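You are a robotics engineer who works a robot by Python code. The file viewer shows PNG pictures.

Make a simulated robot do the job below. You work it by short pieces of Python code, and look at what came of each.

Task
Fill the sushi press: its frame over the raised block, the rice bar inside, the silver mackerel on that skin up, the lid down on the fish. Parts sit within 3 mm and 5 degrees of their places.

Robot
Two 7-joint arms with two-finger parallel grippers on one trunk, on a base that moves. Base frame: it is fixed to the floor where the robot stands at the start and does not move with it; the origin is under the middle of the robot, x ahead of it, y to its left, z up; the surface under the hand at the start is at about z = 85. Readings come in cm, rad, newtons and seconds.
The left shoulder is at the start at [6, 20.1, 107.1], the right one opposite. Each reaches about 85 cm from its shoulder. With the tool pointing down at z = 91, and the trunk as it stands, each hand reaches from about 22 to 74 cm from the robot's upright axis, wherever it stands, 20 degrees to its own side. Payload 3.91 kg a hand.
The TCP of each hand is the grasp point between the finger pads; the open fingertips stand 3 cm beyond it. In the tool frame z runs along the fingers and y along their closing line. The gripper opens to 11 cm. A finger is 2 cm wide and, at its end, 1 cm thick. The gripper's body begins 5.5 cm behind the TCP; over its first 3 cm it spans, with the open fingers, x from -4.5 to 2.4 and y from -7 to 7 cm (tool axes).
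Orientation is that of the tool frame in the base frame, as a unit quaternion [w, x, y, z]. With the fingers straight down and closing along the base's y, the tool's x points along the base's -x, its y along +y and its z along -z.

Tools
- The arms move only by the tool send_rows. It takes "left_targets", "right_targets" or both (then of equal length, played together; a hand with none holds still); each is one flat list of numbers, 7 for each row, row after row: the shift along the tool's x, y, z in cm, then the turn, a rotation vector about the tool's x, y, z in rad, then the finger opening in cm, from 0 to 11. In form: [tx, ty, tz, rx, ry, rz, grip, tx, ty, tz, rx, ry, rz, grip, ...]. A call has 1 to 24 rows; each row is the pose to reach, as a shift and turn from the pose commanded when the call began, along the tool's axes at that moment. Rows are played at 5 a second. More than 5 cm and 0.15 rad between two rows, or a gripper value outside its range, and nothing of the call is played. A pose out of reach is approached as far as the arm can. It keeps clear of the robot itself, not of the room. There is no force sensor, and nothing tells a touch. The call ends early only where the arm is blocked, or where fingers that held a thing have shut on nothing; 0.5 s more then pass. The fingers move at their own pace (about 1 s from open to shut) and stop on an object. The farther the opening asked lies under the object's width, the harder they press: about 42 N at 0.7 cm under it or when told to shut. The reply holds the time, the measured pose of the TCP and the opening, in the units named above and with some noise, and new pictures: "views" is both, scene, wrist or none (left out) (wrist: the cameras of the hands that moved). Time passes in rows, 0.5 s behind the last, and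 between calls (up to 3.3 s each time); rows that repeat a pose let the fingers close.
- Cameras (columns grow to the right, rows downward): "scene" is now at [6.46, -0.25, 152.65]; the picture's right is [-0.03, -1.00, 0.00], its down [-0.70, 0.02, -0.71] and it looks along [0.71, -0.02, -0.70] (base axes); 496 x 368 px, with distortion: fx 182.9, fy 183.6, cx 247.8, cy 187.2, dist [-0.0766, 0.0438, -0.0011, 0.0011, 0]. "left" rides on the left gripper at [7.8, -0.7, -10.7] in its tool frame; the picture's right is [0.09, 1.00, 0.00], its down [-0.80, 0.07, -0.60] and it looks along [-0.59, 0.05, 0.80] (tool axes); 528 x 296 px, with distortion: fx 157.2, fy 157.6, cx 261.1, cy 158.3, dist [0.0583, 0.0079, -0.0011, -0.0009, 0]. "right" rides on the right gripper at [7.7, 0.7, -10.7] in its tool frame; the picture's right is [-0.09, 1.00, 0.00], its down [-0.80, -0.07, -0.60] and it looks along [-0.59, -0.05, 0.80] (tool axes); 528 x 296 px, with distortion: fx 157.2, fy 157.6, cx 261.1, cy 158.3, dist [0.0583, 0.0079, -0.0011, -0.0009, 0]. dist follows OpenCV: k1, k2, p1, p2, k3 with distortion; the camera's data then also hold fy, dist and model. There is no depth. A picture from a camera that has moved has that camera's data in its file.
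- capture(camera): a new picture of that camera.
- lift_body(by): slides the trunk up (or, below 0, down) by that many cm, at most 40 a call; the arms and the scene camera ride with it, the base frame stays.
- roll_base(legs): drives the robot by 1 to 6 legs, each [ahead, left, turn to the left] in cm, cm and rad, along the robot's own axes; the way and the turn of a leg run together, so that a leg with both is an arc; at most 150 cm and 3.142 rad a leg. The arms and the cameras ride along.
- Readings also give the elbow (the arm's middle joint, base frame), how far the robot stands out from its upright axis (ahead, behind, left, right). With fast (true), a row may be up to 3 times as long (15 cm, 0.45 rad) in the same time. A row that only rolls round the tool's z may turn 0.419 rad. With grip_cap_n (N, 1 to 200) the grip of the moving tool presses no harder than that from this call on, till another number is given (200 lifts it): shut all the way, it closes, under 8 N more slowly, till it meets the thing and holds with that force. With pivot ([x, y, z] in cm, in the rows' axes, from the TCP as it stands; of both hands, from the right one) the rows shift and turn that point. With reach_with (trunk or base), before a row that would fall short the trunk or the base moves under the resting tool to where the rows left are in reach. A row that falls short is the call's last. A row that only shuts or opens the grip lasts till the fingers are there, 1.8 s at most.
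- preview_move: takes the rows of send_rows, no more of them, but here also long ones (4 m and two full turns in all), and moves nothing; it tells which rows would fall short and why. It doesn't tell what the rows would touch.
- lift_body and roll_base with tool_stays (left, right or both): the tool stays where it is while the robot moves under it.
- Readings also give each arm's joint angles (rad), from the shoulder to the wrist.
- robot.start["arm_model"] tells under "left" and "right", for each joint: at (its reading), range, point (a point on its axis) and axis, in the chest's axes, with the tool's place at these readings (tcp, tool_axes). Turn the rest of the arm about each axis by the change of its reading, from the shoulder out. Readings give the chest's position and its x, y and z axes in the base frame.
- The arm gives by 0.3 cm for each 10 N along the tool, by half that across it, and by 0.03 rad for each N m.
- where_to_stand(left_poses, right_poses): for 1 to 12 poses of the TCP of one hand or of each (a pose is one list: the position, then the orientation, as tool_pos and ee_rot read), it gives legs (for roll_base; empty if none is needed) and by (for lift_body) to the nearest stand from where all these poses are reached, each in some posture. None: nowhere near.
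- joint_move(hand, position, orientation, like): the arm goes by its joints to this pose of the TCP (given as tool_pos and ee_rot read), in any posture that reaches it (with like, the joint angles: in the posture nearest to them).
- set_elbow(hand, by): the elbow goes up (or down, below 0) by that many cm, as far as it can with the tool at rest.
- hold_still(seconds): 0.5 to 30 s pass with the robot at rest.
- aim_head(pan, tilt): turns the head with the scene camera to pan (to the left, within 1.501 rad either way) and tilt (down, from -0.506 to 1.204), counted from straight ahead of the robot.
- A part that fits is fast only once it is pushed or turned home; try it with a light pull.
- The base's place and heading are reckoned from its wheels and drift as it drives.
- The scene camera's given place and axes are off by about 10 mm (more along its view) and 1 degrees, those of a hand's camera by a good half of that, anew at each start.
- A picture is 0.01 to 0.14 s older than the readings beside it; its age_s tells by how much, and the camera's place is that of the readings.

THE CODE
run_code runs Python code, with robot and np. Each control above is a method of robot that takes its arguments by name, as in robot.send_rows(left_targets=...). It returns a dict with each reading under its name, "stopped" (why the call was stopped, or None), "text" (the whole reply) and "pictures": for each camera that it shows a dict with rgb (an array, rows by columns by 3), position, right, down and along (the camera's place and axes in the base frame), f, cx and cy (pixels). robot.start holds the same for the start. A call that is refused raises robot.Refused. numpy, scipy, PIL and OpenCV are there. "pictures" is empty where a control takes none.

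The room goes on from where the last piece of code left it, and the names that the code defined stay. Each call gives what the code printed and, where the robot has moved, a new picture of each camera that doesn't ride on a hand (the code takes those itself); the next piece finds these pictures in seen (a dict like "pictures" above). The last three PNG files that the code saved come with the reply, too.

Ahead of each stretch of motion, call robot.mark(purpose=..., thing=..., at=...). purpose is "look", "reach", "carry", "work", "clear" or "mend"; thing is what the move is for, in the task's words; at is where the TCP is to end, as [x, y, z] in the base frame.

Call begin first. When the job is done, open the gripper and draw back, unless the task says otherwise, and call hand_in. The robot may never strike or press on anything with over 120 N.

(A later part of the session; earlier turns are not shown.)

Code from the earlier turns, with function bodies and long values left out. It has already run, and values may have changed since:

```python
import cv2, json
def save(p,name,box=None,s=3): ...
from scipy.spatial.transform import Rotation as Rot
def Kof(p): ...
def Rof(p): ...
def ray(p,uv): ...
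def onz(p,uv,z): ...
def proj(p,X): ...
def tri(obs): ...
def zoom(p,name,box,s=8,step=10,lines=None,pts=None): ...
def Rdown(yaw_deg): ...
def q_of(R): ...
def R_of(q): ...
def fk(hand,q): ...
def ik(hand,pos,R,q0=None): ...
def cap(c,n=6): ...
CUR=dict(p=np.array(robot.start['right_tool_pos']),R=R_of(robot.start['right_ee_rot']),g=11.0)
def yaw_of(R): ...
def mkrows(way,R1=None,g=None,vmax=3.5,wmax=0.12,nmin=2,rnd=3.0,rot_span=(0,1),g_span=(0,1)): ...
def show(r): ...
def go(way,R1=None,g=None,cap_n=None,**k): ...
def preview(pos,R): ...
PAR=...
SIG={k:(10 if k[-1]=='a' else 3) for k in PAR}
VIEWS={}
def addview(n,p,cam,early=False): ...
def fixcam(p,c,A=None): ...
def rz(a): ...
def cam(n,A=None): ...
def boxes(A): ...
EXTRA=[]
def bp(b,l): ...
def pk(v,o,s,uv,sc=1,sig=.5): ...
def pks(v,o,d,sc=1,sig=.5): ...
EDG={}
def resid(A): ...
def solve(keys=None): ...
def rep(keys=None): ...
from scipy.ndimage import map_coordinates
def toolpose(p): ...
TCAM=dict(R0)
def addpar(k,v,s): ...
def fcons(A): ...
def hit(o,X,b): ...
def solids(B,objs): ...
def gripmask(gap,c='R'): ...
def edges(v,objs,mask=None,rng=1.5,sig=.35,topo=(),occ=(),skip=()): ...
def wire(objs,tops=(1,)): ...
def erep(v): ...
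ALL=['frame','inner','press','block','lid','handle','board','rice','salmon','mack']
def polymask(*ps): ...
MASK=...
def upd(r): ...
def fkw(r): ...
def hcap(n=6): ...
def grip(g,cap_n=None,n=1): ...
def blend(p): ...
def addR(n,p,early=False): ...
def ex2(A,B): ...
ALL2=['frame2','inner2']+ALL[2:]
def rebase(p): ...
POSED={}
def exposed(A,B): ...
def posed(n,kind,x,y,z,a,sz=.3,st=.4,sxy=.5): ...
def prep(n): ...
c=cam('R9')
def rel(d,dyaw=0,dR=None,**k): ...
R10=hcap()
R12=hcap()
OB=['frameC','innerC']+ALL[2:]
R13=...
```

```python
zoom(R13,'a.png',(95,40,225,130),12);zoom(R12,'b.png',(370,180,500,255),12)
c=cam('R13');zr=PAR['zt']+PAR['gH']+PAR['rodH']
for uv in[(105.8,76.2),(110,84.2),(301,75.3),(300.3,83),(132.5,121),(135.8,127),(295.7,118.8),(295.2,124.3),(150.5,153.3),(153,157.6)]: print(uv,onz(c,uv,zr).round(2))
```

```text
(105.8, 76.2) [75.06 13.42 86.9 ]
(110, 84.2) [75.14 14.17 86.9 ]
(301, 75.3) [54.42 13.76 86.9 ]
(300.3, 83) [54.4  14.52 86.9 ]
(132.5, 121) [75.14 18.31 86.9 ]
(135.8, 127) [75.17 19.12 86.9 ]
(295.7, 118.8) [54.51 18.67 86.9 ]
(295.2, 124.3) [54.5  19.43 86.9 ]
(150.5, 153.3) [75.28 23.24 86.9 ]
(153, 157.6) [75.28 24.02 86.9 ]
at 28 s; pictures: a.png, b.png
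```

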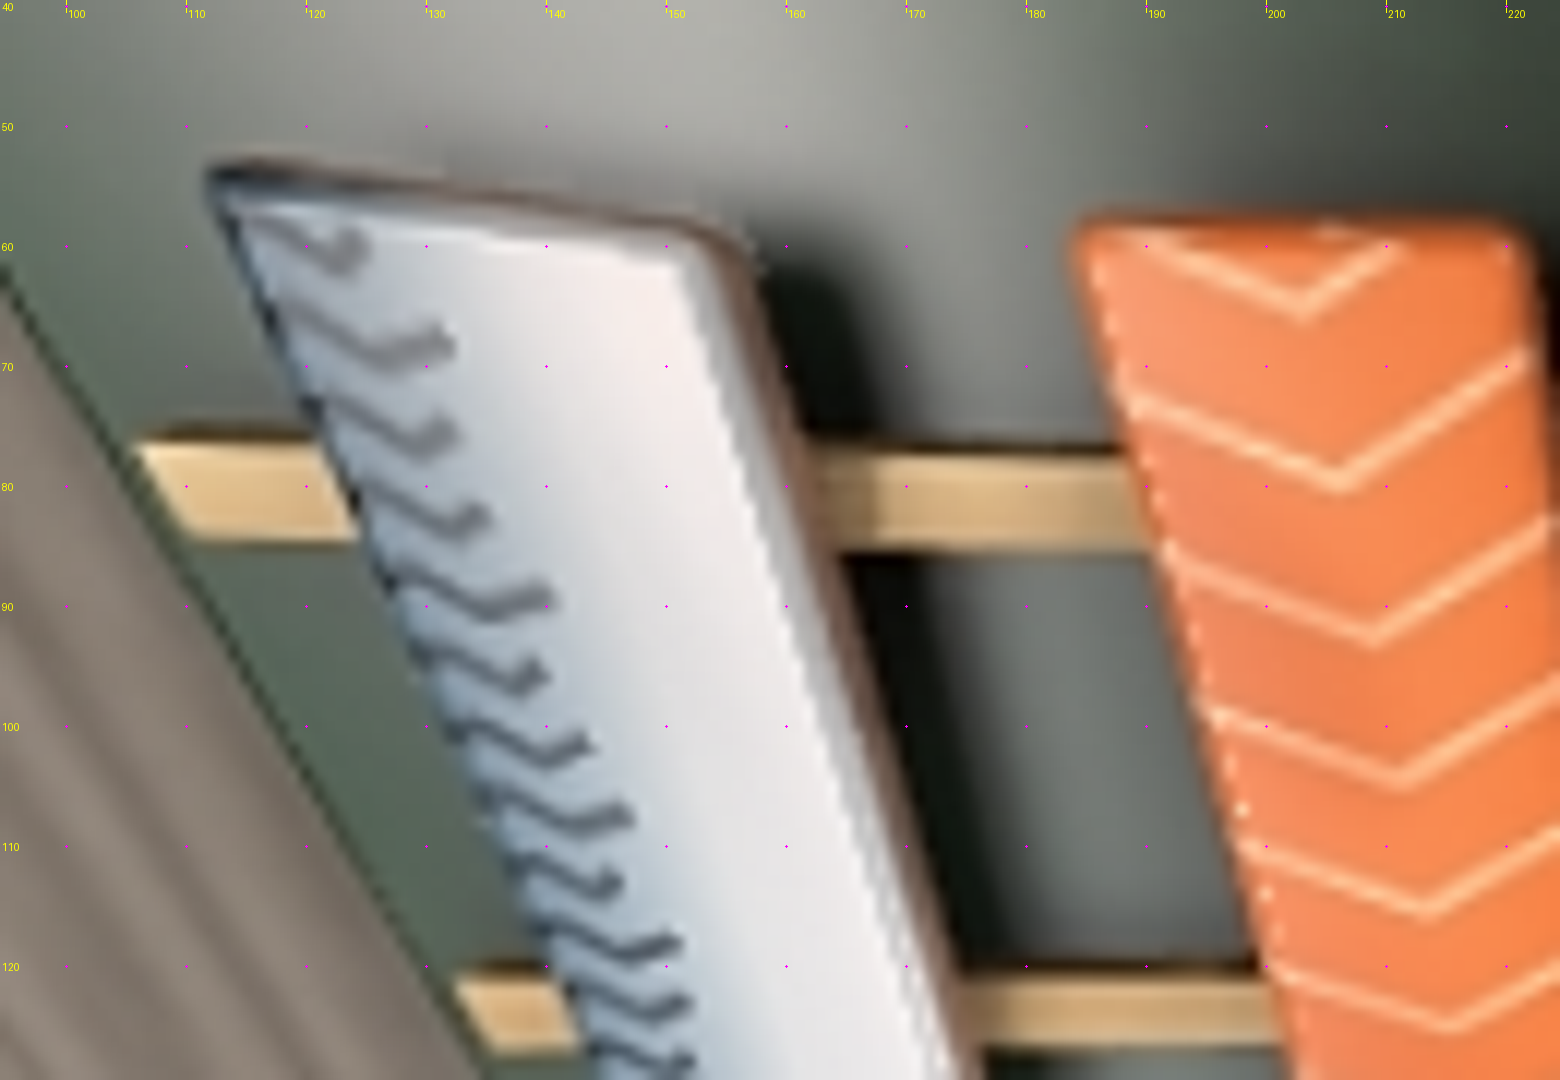

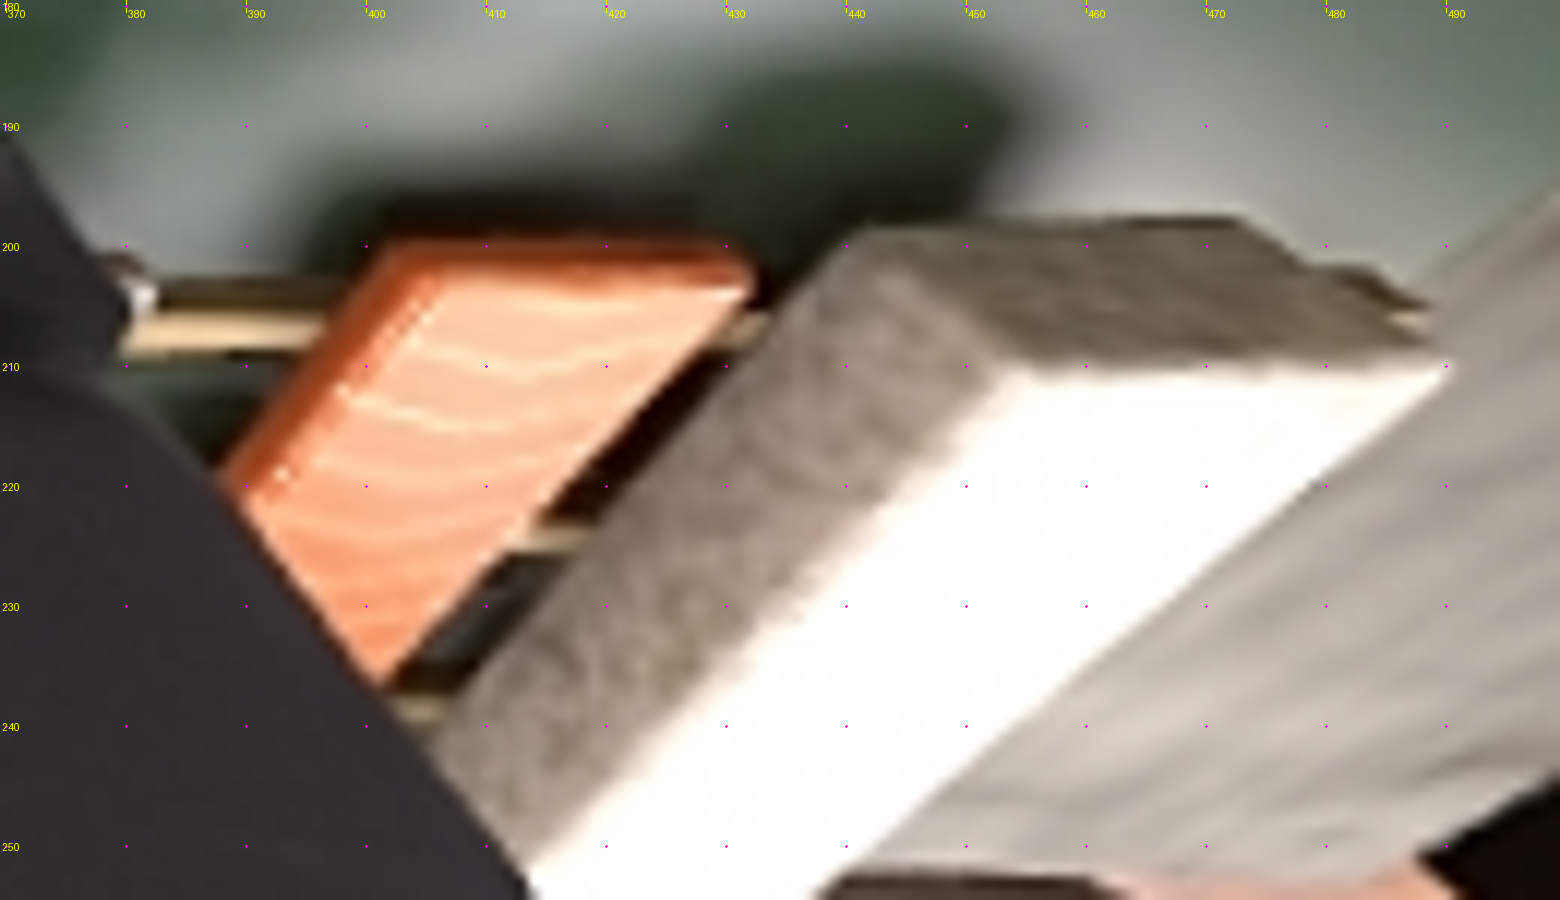

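```python
for k,v,s in[('dx',64.83,.5),('dy',18.9,.5),('da',88.95,1),('dL',20.6,.5),('dW',.78,.1),('dS',4.9,.2)]: addpar(k,v,s)
def exrod(A,B):
    R=rz(A['da'])
    for i in(-1,0,1): B[f'rod{i+1}']=(np.array([A['dx'],A['dy'],A['zt']+A['gH']])+R[:,0]*i*A['dS'],R,np.array([A['dW']/2,A['dL']/2,A['rodH']]))
EXTRA[:]=[ex2,exposed,exrod];RODS=['rod0','rod1','rod2']
def rad(o): return .25 if o.startswith('rice') else .2 if o.startswith(('salmon','mack')) else .25 if o=='board' else 0
def edges(v,objs,mask=None,rng=1.5,sig=.35,occ=(),skip=(),thr=14):
    c=cam(v);B=boxes(PAR);S=solids(B,list(objs)+list(occ));img=np.array(c['rgb'],float);H,W=img.shape[:2];cand=[]
    for o in objs:
        for top in(1,0):
            for nm,a,b in[('v-',(-1,-1),(1,-1)),('v+',(-1,1),(1,1)),('u-',(-1,-1),(-1,1)),('u+',(1,-1),(1,1))]:
                n2=B[o][1]@np.array([*(np.array(a)+b)/2,0]);n1=B[o][1][:,2]*(1 if top else -1)
                a=np.array([*a,top],float);b=np.array([*b,top],float);AB=bp(B[o],[a,b])
                if ((AB-c['position'])@c['along']).min()<1: continue
                n=int(min(150,np.linalg.norm(np.diff(proj(c,AB),axis=0))))
                if n<5: continue
                r=rad(o);dx=np.zeros(3);use=True
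                if r:
                    w=c['position']-(AB[0]-r*(n1+n2));f1,f2=w@n1>r,w@n2>r
                    if f1!=f2:
                        N=np.cross(w,AB[1]-AB[0]);N/=np.linalg.norm(N);N*=np.sign(N@(n1+n2));dx=r*(N-n1-n2)
                    elif f1: use=False;dx=-.3*r*(n1+n2)
                    else: continue
                s=np.linspace(0,1,n+1);l=a+(b-a)*s[:,None];X=bp(B[o],l);uv=proj(c,X+dx)
                t=np.gradient(uv,axis=0);t/=np.linalg.norm(t,axis=1)[:,None];nn=np.stack([-t[:,1],t[:,0]],1)
                ok=(uv[:,0]>3)&(uv[:,0]<W-4)&(uv[:,1]>3)&(uv[:,1]<H-4)
                for sb in S:
                    if not(r and sb is B[o]): ok&=~hit(c['position'],X,sb)
                if mask is not None: ok&=mask[np.clip(uv[:,1].round(),0,H-1).astype(int),np.clip(uv[:,0].round(),0,W-1).astype(int)]==0
                if ok.any(): cand.append((o,top,l[ok],uv[ok],nn[ok],nm,dx,use))
    E=[];ts=np.arange(-rng-.5,rng+.51,.125)
    from scipy.ndimage import spline_filter
    sp=[spline_filter(img[...,ch],3) for ch in range(3)]
    for i,(o,top,l,uv,nn,nm,dx,use) in enumerate(cand):
        if not use or (o,nm,top) in skip: continue
        oth=np.vstack([x[3] for j,x in enumerate(cand) if j!=i and (x[7] or x[0]!=o)]+[[[-99,-99]]])
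        ok=np.linalg.norm(uv[:,None]-oth[None],axis=2).min(1)>(2.2 if VIEWS[v]['cam']!='L' else 3.2)
        if o.startswith('rod') and top:
            oth=np.vstack([x[3] for j,x in enumerate(cand) if j!=i and not(x[0]==o and x[1]==0)]+[[[-99,-99]]]);ok=np.linalg.norm(uv[:,None]-oth[None],axis=2).min(1)>2.2
        l,uv,nn=l[ok],uv[ok],nn[ok]
        if len(l)<3: continue
        tt=np.stack([nn[:,1],-nn[:,0]],1);pr=0
        for k in(-1,0,1):
            Q=uv[:,None]+nn[:,None]*ts[None,:,None]+k*tt[:,None]
            pr=pr+np.stack([map_coordinates(sp[ch],[Q[...,1],Q[...,0]],order=3,prefilter=False) for ch in range(3)],-1)/3
        g=np.linalg.norm(pr[:,8:]-pr[:,:-8],axis=2);k=g.argmax(1);off=ts[4:-4][k]
        ok=(k>0)&(k<g.shape[1]-1)&(g.max(1)>thr)
        if ok.sum()<3: continue
        idx=np.nonzero(ok)[0];idx=idx[::max(1,len(idx)//20)]
        E.append(dict(o=o,nm=nm,top=top,l=l[idx]+(dx@B[o][1])/B[o][2],uv=(uv+nn*off[:,None])[idx],n=nn[idx],s=np.full(len(idx),sig*(4 if o=='board' else 1)*(1 if top else 1.5)*max(1,np.sqrt(len(idx)/5)))))
    EDG[v]=E;SPEC[v]=dict(objs=objs,mask=mask,sig=sig,occ=occ,skip=skip)
SPEC={}
for v in MASK: SPEC[v]=dict(objs=ALL+RODS,mask=MASK[v],sig=.6 if v[0]=='L' else .35)
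SPEC['R4']=dict(objs=ALL+RODS,mask=gripmask(8))
SPEC['R6']=dict(objs=ALL2+RODS,mask=gripmask(5));SPEC['R7']=dict(objs=ALL2+RODS,mask=gripmask(8));SPEC['S6']=dict(objs=ALL2+RODS,mask=polymask([(308,150),(340,150),(330,195),(318,205),(308,203)]))
for v,n,g in(('R9','A',5.92),('R10','B',5.92),('R12','C',7.5),('R13','C',5.5)): SPEC[v]=dict(objs=['frame'+n,'inner'+n]+ALL[2:]+RODS,mask=gripmask(g))
for v in VIEWS:
    if v[0]=='R':
        for i in range(6): SIG[f'{v}_{i}']=.09 if i<3 else .002
def addR(n,p,early=False):
    addview(n,blend(p),'R',early)
    for i in range(6): SIG[f'{n}_{i}']=.09 if i<3 else .002
pks('R13','rod0',{'--':(105.6,76.4),'+-':(110.2,84.6),'-+':(301,75.3),'++':(300.3,83)},1,.5);pks('R13','rod1',{'--':(132.3,121.2),'+-':(135.8,127.2),'-+':(295.7,118.8),'++':(295.2,124.3)},1,.5)
for it in range(2): edges('R13',rng=3.5,**SPEC['R13']);solve([k for k in PAR if k.startswith(('R13_','d'))])
for it in range(2):
    for v in list(SPEC): edges(v,**SPEC[v])
    solve()
rep();erep('R13');erep('R12');rep([f'{v}_{i}' for v in('R9','R12','R13') for i in range(6)])
zoom(cam('R13'),'a.png',(90,30,320,190),7,lines=wire(OB+RODS))
```

```text
rms 0.37 14316
rms 0.36 14320
rms 0.35 7264
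rms 0.33 7391
zt=84.90±0.08  fx=66.31±0.05  fy=-18.30±0.06  fa=78.53±0.12  fL=16.72±0.04  fW=5.94±0.02  fH=5.15±0.03  ft=0.87±0.00  px=87.50±0.05  py=-1.65±0.06  pa=90.42±0.12  pL=21.91±0.06  pW=9.90±0.03  pH=1.85±0.03  bL=14.87±0.05  bW=4.04±0.02  bH=1.22±0.02  lx=62.91±0.05  ly=-2.55±0.05  la=11.28±0.13  lL=14.82±0.04  lW=4.09±0.02  lH=1.45±0.02  hL=9.93±0.03  hW=1.74±0.01  hH=2.18±0.01  gx=65.09±0.07  gy=18.90±0.09  ga=89.00±0.24  gL=23.73±0.11  gW=22.68±0.09  gH=1.16±0.03  rodH=0.65±0.02  rx=59.34±0.06  ry=18.93±0.07  ra=92.60±0.17  rL=14.53±0.05  rW=3.86±0.03  rH=2.19±0.02  sx=64.97±0.06  sy=18.98±0.07  sa=87.34±0.25  mx=72.13±0.06  my=18.74±0.08  ma=82.65±0.27  mL=14.16±0.05  mW=3.50±0.03  mH=0.85±0.03  ox=0.05±0.09  oy=-0.15±0.12  oa=-0.02±0.08  S0=0.2568±0.2064  S1=0.1222±0.1706  S2=2.8441±0.2558  S3=-0.0129±0.0019  S4=0.0016±0.0026  S5=-0.0000±0.0018  Sf=-0.0010±0.0028  L0=0.2691±0.1210  L1=-0.5140±0.1382  L2=0.3267±0.1638  L3=0.0088±0.0025  L4=-0.0136±0.0021  L5=0.0022±0.0021  Lf=0.0036±0.0027  R0=0.1522±0.0282  R1=-0.0394±0.0412  R2=-1.2664±0.0874  R3=-0.0029±0.0013  R4=0.0026±0.0013  R5=0.0026±0.0014  Rf=0.0037±0.0018  tw=1.00±0.02  tz=3.00±0.05  tg=0.05±0.04  wx=2.15±0.15  wz=-6.16±0.14  w1=2.59±0.06  w2=4.73±0.11  f2x=77.53±0.04  f2y=-9.38±0.05  f2a=82.93±0.12  Ax=87.50±0.05  Ay=-1.65±0.06  Az=88.93±0.08  Aa=90.71±0.14  Ar=0.01±0.19  Ap=0.03±0.22  Bx=87.47±0.06  By=-1.66±0.07  Bz=87.53±0.10  Ba=90.83±0.15  Br=-0.02±0.49  Bp=0.04±0.42  Cx=87.50±0.06  Cy=-1.67±0.07  Cz=86.96±0.09  Ca=90.66±0.15  Cr=-0.12±0.49  Cp=0.21±0.41  dx=65.04±0.06  dy=19.01±0.07  da=89.05±0.13  dL=20.94±0.07  dW=0.78±0.01  dS=4.99±0.02
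R13 board v-1 n24 -0.76; board v+1 n30 0.21; rice v-1 n21 -0.17; rice v+1 n21 0.02; rice u+1 n20 -0.00; rice u-0 n35 0.19; salmon v-1 n22 -0.21; salmon v+0 n22 0.65; salmon u-0 n32 -0.10; mack v-1 n22 0.11; mack u+1 n21 -0.18; mack v+0 n29 0.57; mack u-0 n34 -0.26; rod0 v+1 n4 -0.00; rod0 u-1 n26 -0.15; rod0 u+1 n25 0.11; rod1 u-1 n23 -0.04; rod1 u+1 n21 0.15; rod2 u-1 n27 0.13; rod2 u+1 n25 0.10
R12 frameC v+1 n22 0.00; frameC u-1 n24 -0.13; innerC v-1 n23 -0.01; innerC v+1 n24 0.07; innerC u-1 n28 0.00; press v-1 n16 0.29; press v+1 n22 0.27; block v-1 n22 -0.34; block v+1 n35 -0.45; lid v-1 n23 -0.01; lid v+1 n37 -0.01; lid u+1 n31 0.02; lid v-0 n26 0.24; lid u+0 n24 0.15; handle v-1 n21 -0.26; handle v+1 n27 0.24; handle u+1 n14 -0.16; handle v-0 n24 0.18; handle u+0 n12 0.53; board v+1 n30 0.12; board u-0 n23 0.38; rice v+1 n23 -0.04; rice u+1 n10 0.07; rice v-0 n20 0.17; rice u-0 n30 -0.06; salmon v+1 n14 0.01; salmon u-0 n18 0.10; rod0 u-0 n4 -0.00
R9_0=-0.0225±0.0458  R9_1=-0.0340±0.0420  R9_2=-0.0053±0.0368  R9_3=-0.0008±0.0012  R9_4=-0.0018±0.0013  R9_5=-0.0010±0.0009  R12_0=-0.0486±0.0442  R12_1=0.0541±0.0454  R12_2=0.0969±0.0382  R12_3=-0.0014±0.0011  R12_4=-0.0027±0.0013  R12_5=0.0003±0.0012  R13_0=0.0615±0.0614  R13_1=-0.0003±0.0602  R13_2=0.0217±0.0528  R13_3=0.0004±0.0017  R13_4=-0.0021±0.0017  R13_5=-0.0008±0.0015
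at 28 s; pictures: a.png
```

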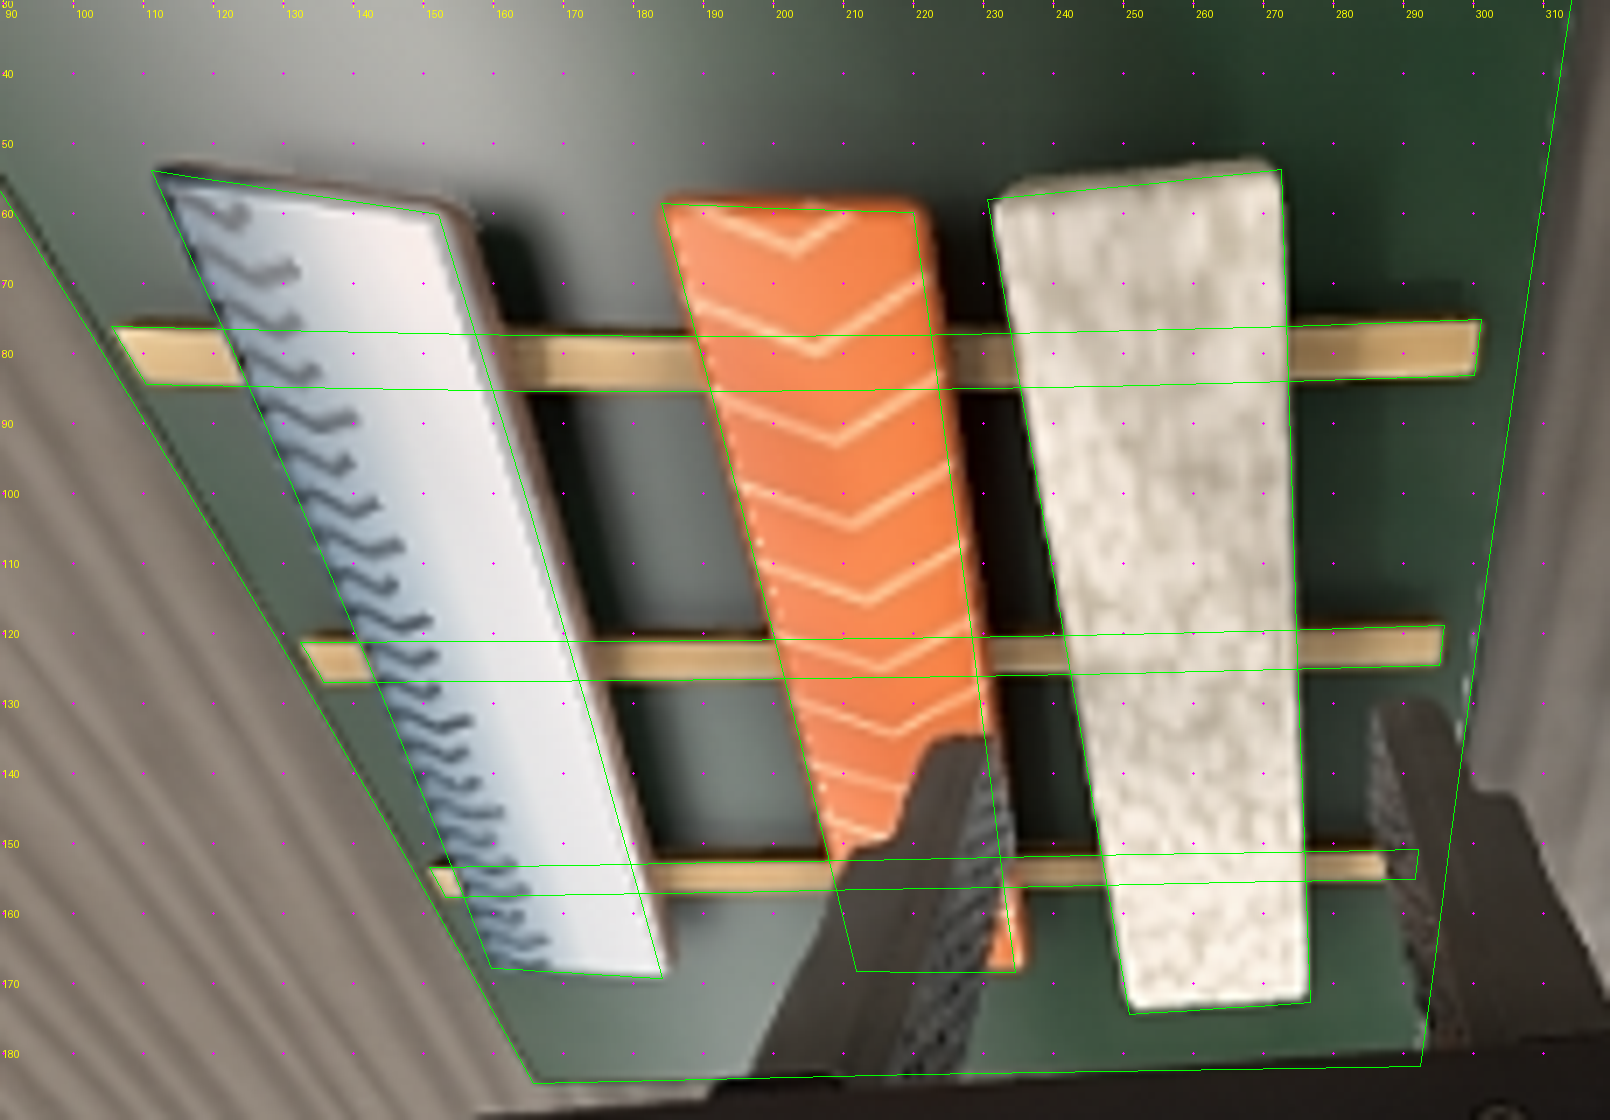

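```python
def modelpose(v):
    c=cam(v);t=fixcam(TCAM,'R');R=Rof(c)@Rof(t).T;return c['position']-R@t['position'],Rot.from_matrix(R)
def setcur(v):
    CUR['p'],CUR['R']=modelpose(v);print(v,'tcp(model)',CUR['p'].round(2),yaw_of(CUR['R']).round(2))
setcur('R13')
ztop=PAR['zt']+PAR['gH']+PAR['rodH']+PAR['rH']
r=go([[PAR['rx'],PAR['ry'],ztop-.8+3]],Rdown(PAR['ra']),vmax=1.5)
R14=hcap();addR('R14',R14)
r=grip(3.6)
R15=hcap();addR('R15',R15)
for it in range(2): edges('R14',ALL[2:]+RODS,gripmask(5.5),rng=3 if it==0 else 1.5);solve([k for k in PAR if k.startswith('R14_')])
print(modelpose('R14')[0])
zoom(cam('R14'),'a.png',(60,0,340,200),6,lines=wire(['rice','mack']));zoom(R15,'b.png',(60,0,340,200),6)
```

```text
R13 tcp(model) [59.29 18.91 94.64] [92.79 -0.29  0.18]
t 29.6 stopped None pos [59.26, 19.08, 91.11] ypr [ 9.276e+01  4.000e-01 -9.000e-02] gap 5.51 q [-0.457, 0.862, 0.093, 1.651, -0.483, 0.878, -0.461] chest [17.32, 5.34, 107.08] base [16.65, 5.22, 0.277]
 cam-read [-0.16 -0.06 -0.01] [0.09 0.01 0.1 ]  fk-read [-0.19 -0.25  0.06] [0.02 0.03 0.15]
t 30.5 stopped None pos [59.39, 19.03, 91.12] ypr [92.76  0.48 -0.17] gap 3.8 q [-0.456, 0.864, 0.091, 1.648, -0.483, 0.88, -0.463] chest [17.32, 5.34, 107.08] base [16.65, 5.22, 0.277]
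 cam-read [-0.06 -0.01  0.08] [ 0.1  -0.05  0.08]  fk-read [-0.2  -0.26 -0.  ] [-0.03 -0.05  0.09]
rms 0.37 7845
rms 0.35 7880
[59.28913865 18.91255849 91.08669625]
at 31 s; pictures: scene, a.png, b.png
```

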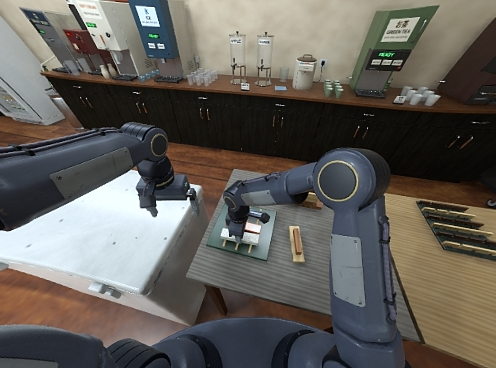

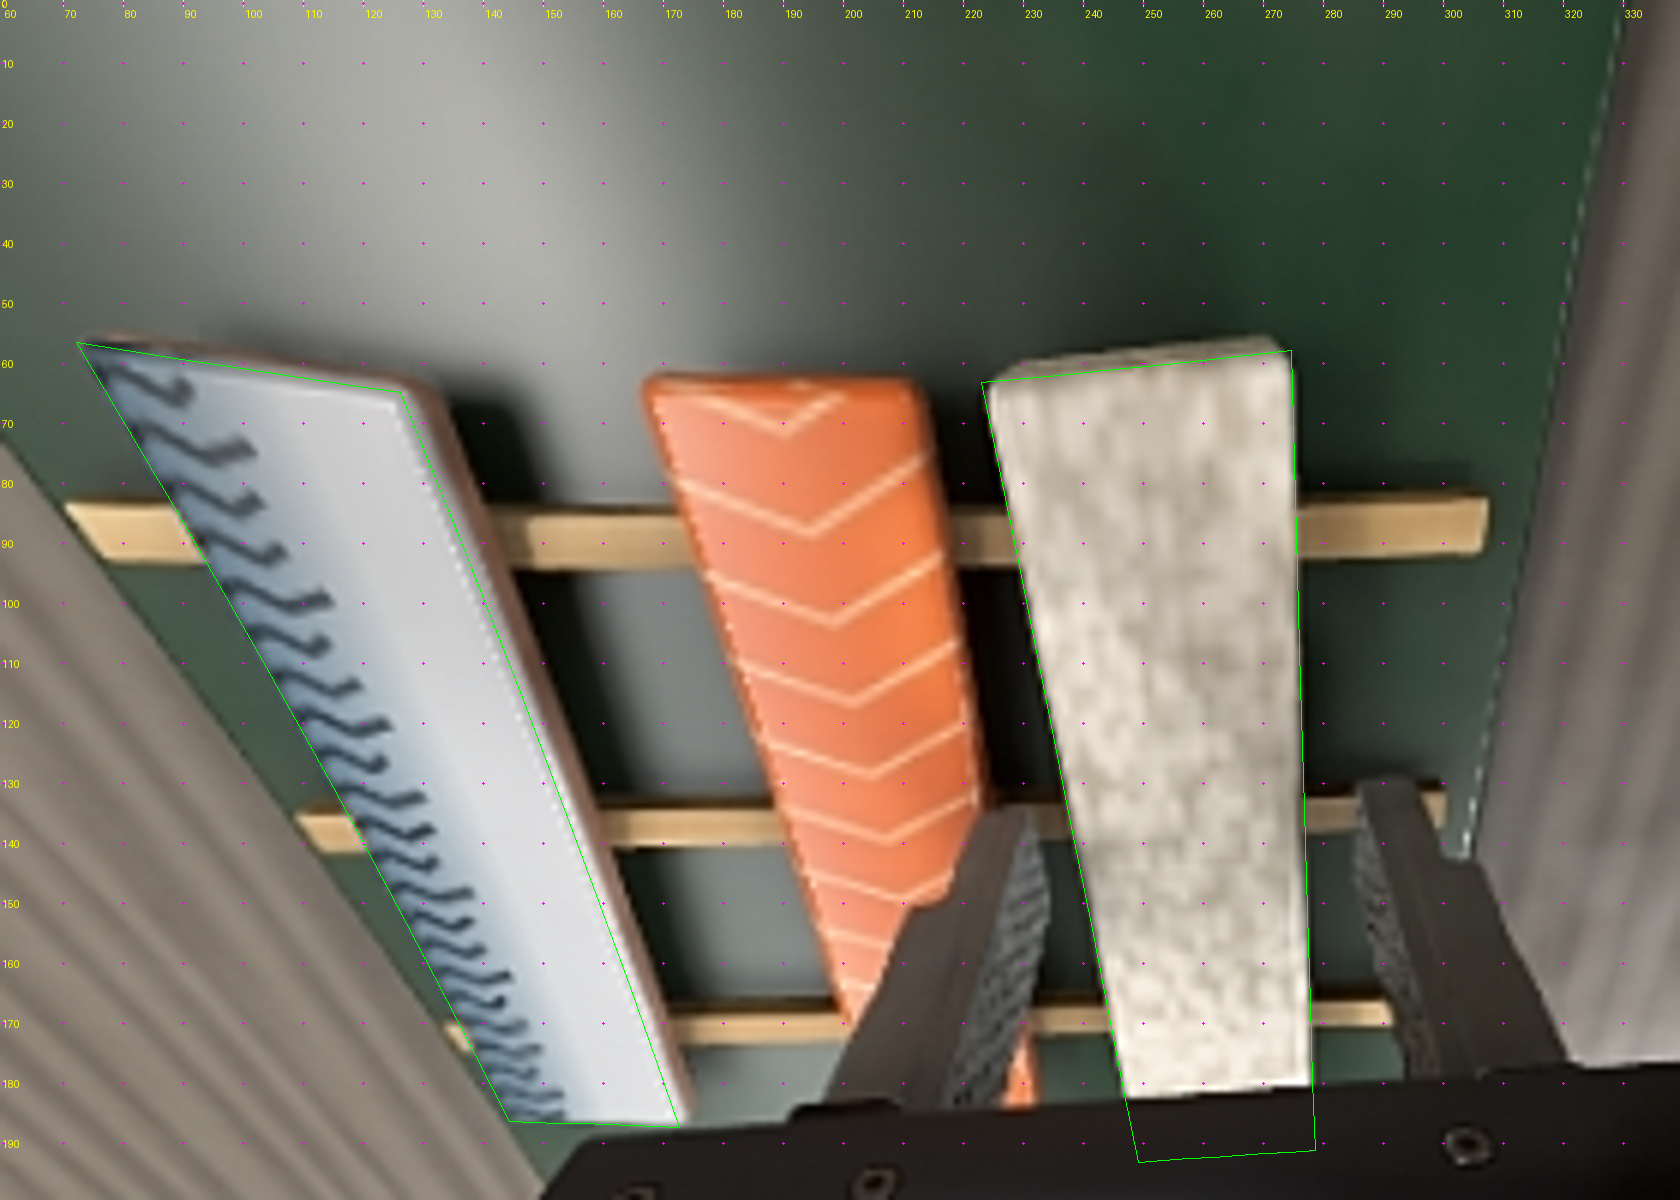

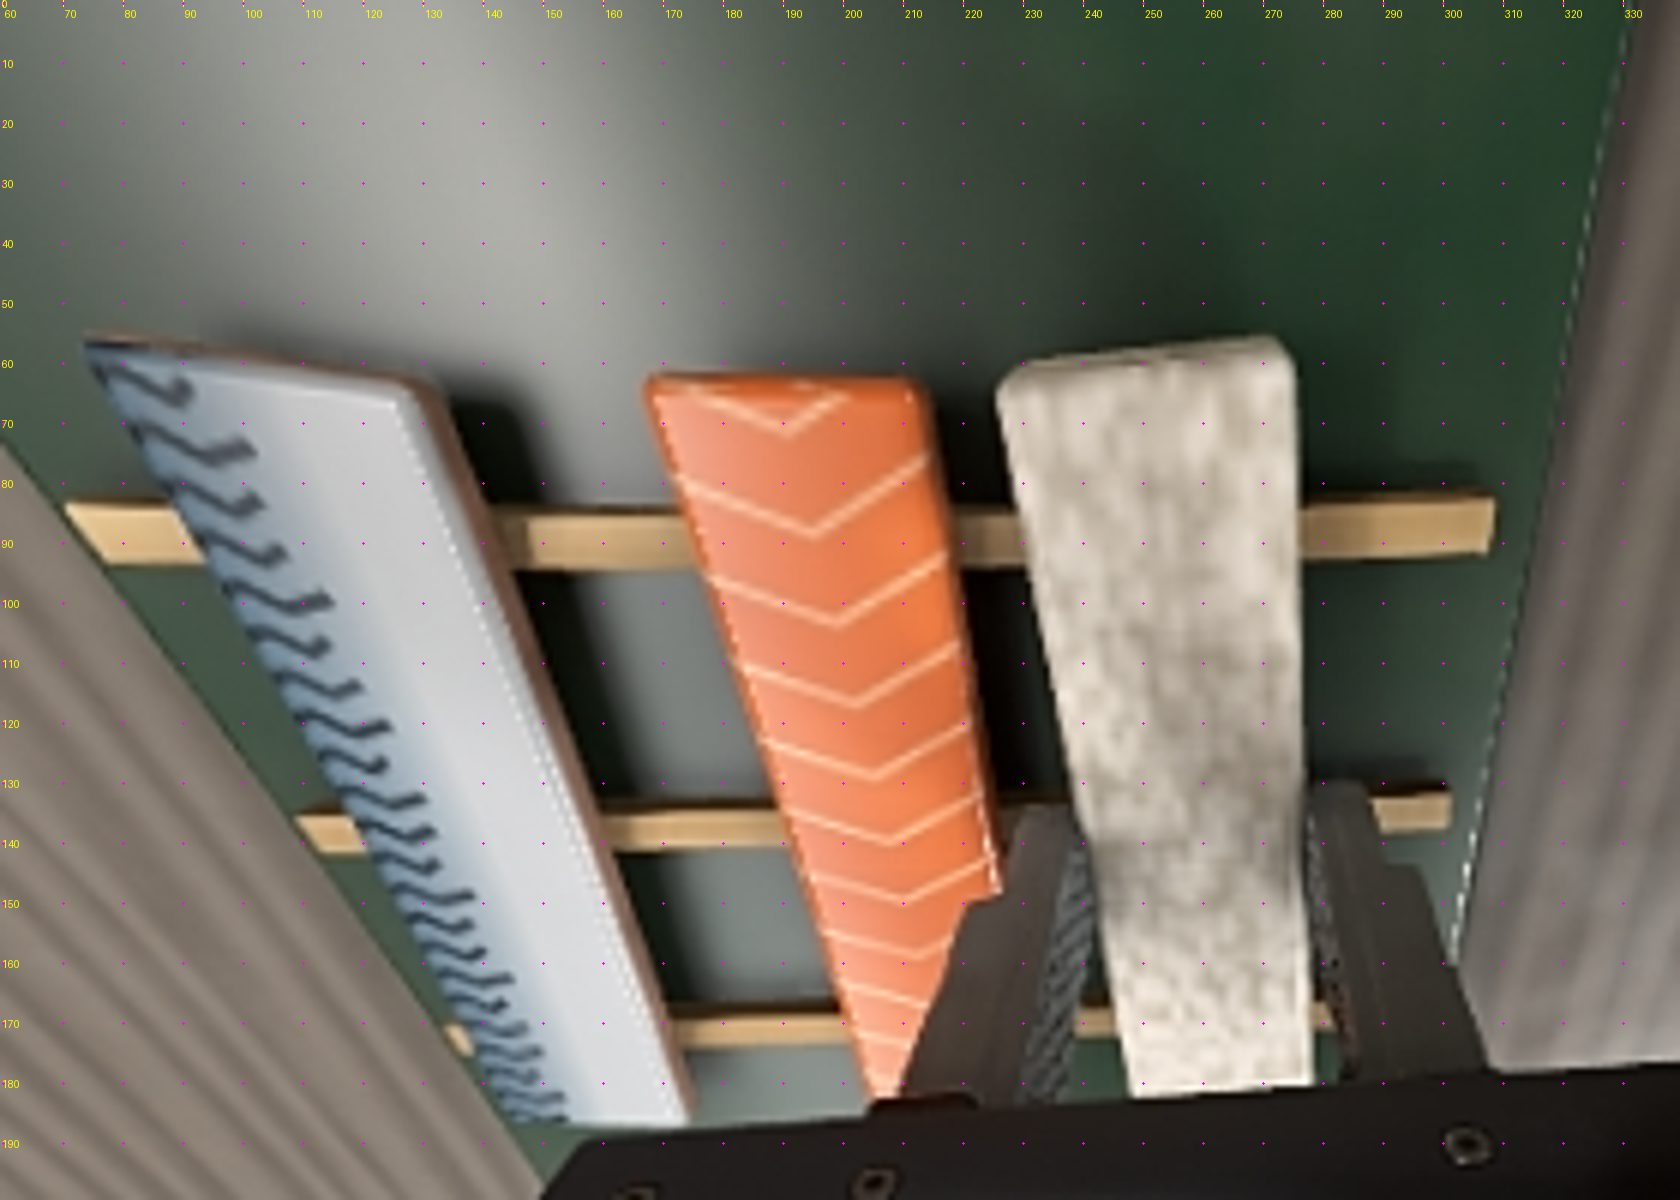

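```python
for it in range(2): edges('R15',ALL[2:]+RODS,gripmask(3.8),rng=3 if it==0 else 1.5,skip=[('rice',n,t) for n in('v-','v+','u-','u+') for t in(0,1)]);solve([k for k in PAR if k.startswith('R15_')])
setcur('R15');p0=CUR['p'].copy()
robot.mark(purpose='carry',thing='rice bar',at=[87.5,-1.66,95.2])
r=go([p0+[0,0,2.0]],Rdown(92.6),vmax=1.0)
R16=hcap();addR('R16',R16)
def shift(a,b,box):
    x0,y0,x1,y1=box;g=lambda p:np.array(p['rgb'],np.float32).mean(2)
    A,B=g(a),g(b);m=np.zeros(A.shape,np.uint8);m[y0:y1,x0:x1]=1
    cc,w=cv2.findTransformECC(A,B,np.eye(2,3,dtype=np.float32),cv2.MOTION_TRANSLATION,(3,100,1e-5),m,1);return round(cc,3),w[:,2].round(2)
print(shift(R15,R16,(220,50,282,78)))
zoom(R16,'b.png',(60,0,340,200),6)
```

```text
rms 0.39 8250
rms 0.35 8303
R15 tcp(model) [59.39 18.92 91.02] [ 9.28e+01  5.10e-01 -6.00e-02]
t 31.5 stopped None pos [59.35, 19.04, 93.22] ypr [ 9.268e+01  8.000e-02 -8.000e-02] gap 3.81 q [-0.466, 0.826, 0.101, 1.639, -0.473, 0.925, -0.466] chest [17.32, 5.34, 107.08] base [16.65, 5.22, 0.277]
 cam-read [-0.19  0.07 -0.1 ] [ 0.17 -0.06 -0.04]  fk-read [-0.14 -0.19 -0.07] [-0.02 -0.04  0.02]
(0.993, array([ 0.03, -0.09], dtype=float32))
at 32 s; pictures: scene, b.png
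```

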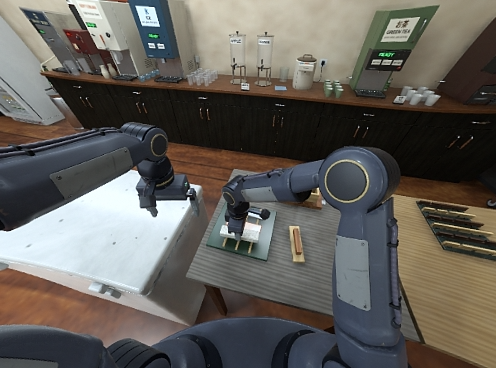

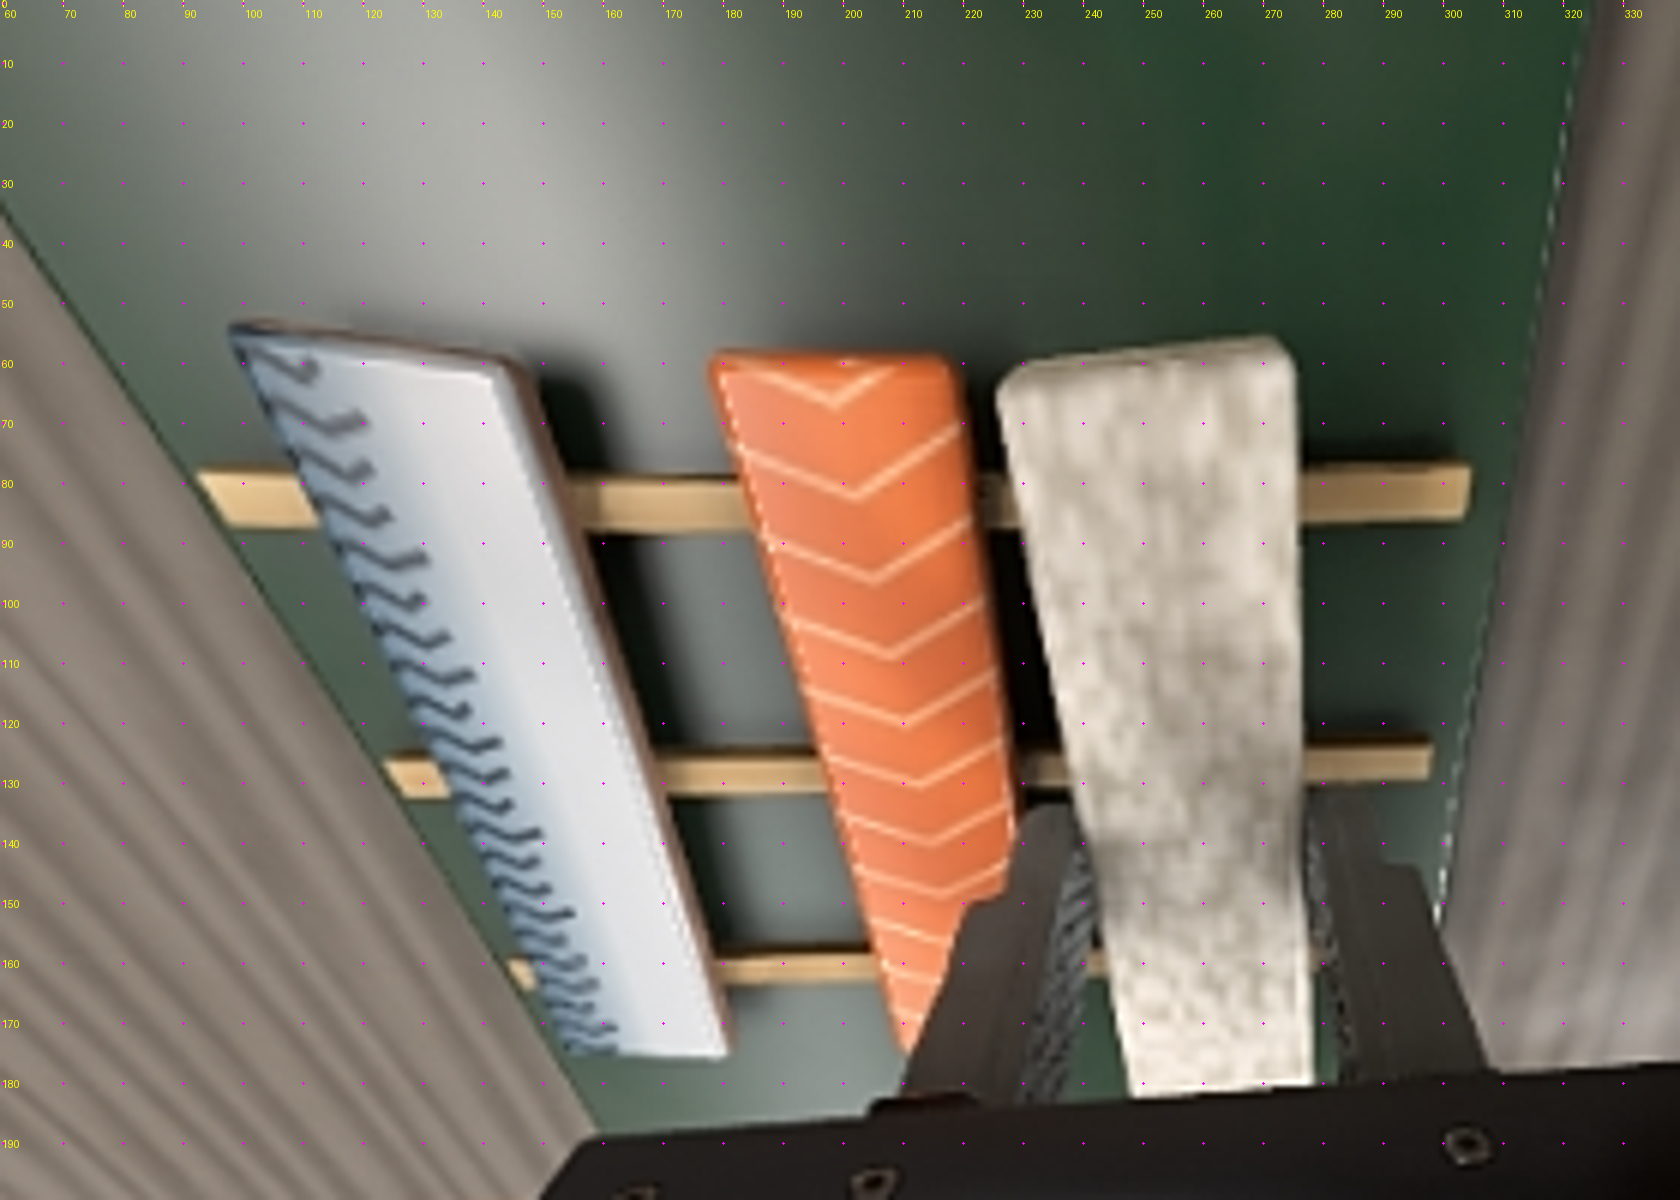

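```python
posed('D','rice',59.35,18.93,88.75,92.6,sz=.2)
OB=['press','block','lid','handle','board','salmon','mack']+RODS
for it in range(2): edges('R16',OB+['riceD'],gripmask(3.8),rng=3 if it==0 else 1.5);solve([k for k in PAR if k.startswith(('R16_','D'))])
setcur('R16');prep('D')
r=go([[64,15.5,95],[80,3.8,98],[87.45,-1.66,98],[87.45,-1.66,97.0]],Rdown(90.7),vmax=3.0,rnd=3)
R17=hcap();addR('R17',R17);S17=cap('scene',8);L17=cap('left')
print(shift(R15,R17,(232,66,270,120)))
zoom(cam('R17'),'a.png',(180,0,330,200),6,lines=wire(['frameC','innerC','press']));zoom(L17,'b.png',(10,130,180,230),9);zoom(S17,'c.png',(260,160,340,215),16)
```

```text
rms 0.38 8714
rms 0.36 8800
R16 tcp(model) [59.36 19.   93.05] [ 9.275e+01 -8.000e-02 -7.000e-02]
Dx=59.38±0.03  Dy=19.01±0.02  Dz=88.54±0.08  Da=92.58±0.22  Dr=0.00±0.40  Dp=-0.09±0.39
t 35.3 stopped None pos [87.34, -1.83, 97.02] ypr [90.49 -0.16  0.  ] gap 3.81 q [0.061, 1.012, 0.082, 0.75, -0.428, 1.386, -1.243] chest [17.4, 5.32, 107.09] base [16.65, 5.22, 0.277]
 cam-read [-0.12 -0.03 -0.01] [ 0.1   0.11 -0.04]  fk-read [-0.1  -0.19  0.2 ] [ 0.06 -0.12  0.04]
(0.752, array([-0.14, -0.17], dtype=float32))
at 35 s; pictures: scene, a.png, b.png, c.png
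```

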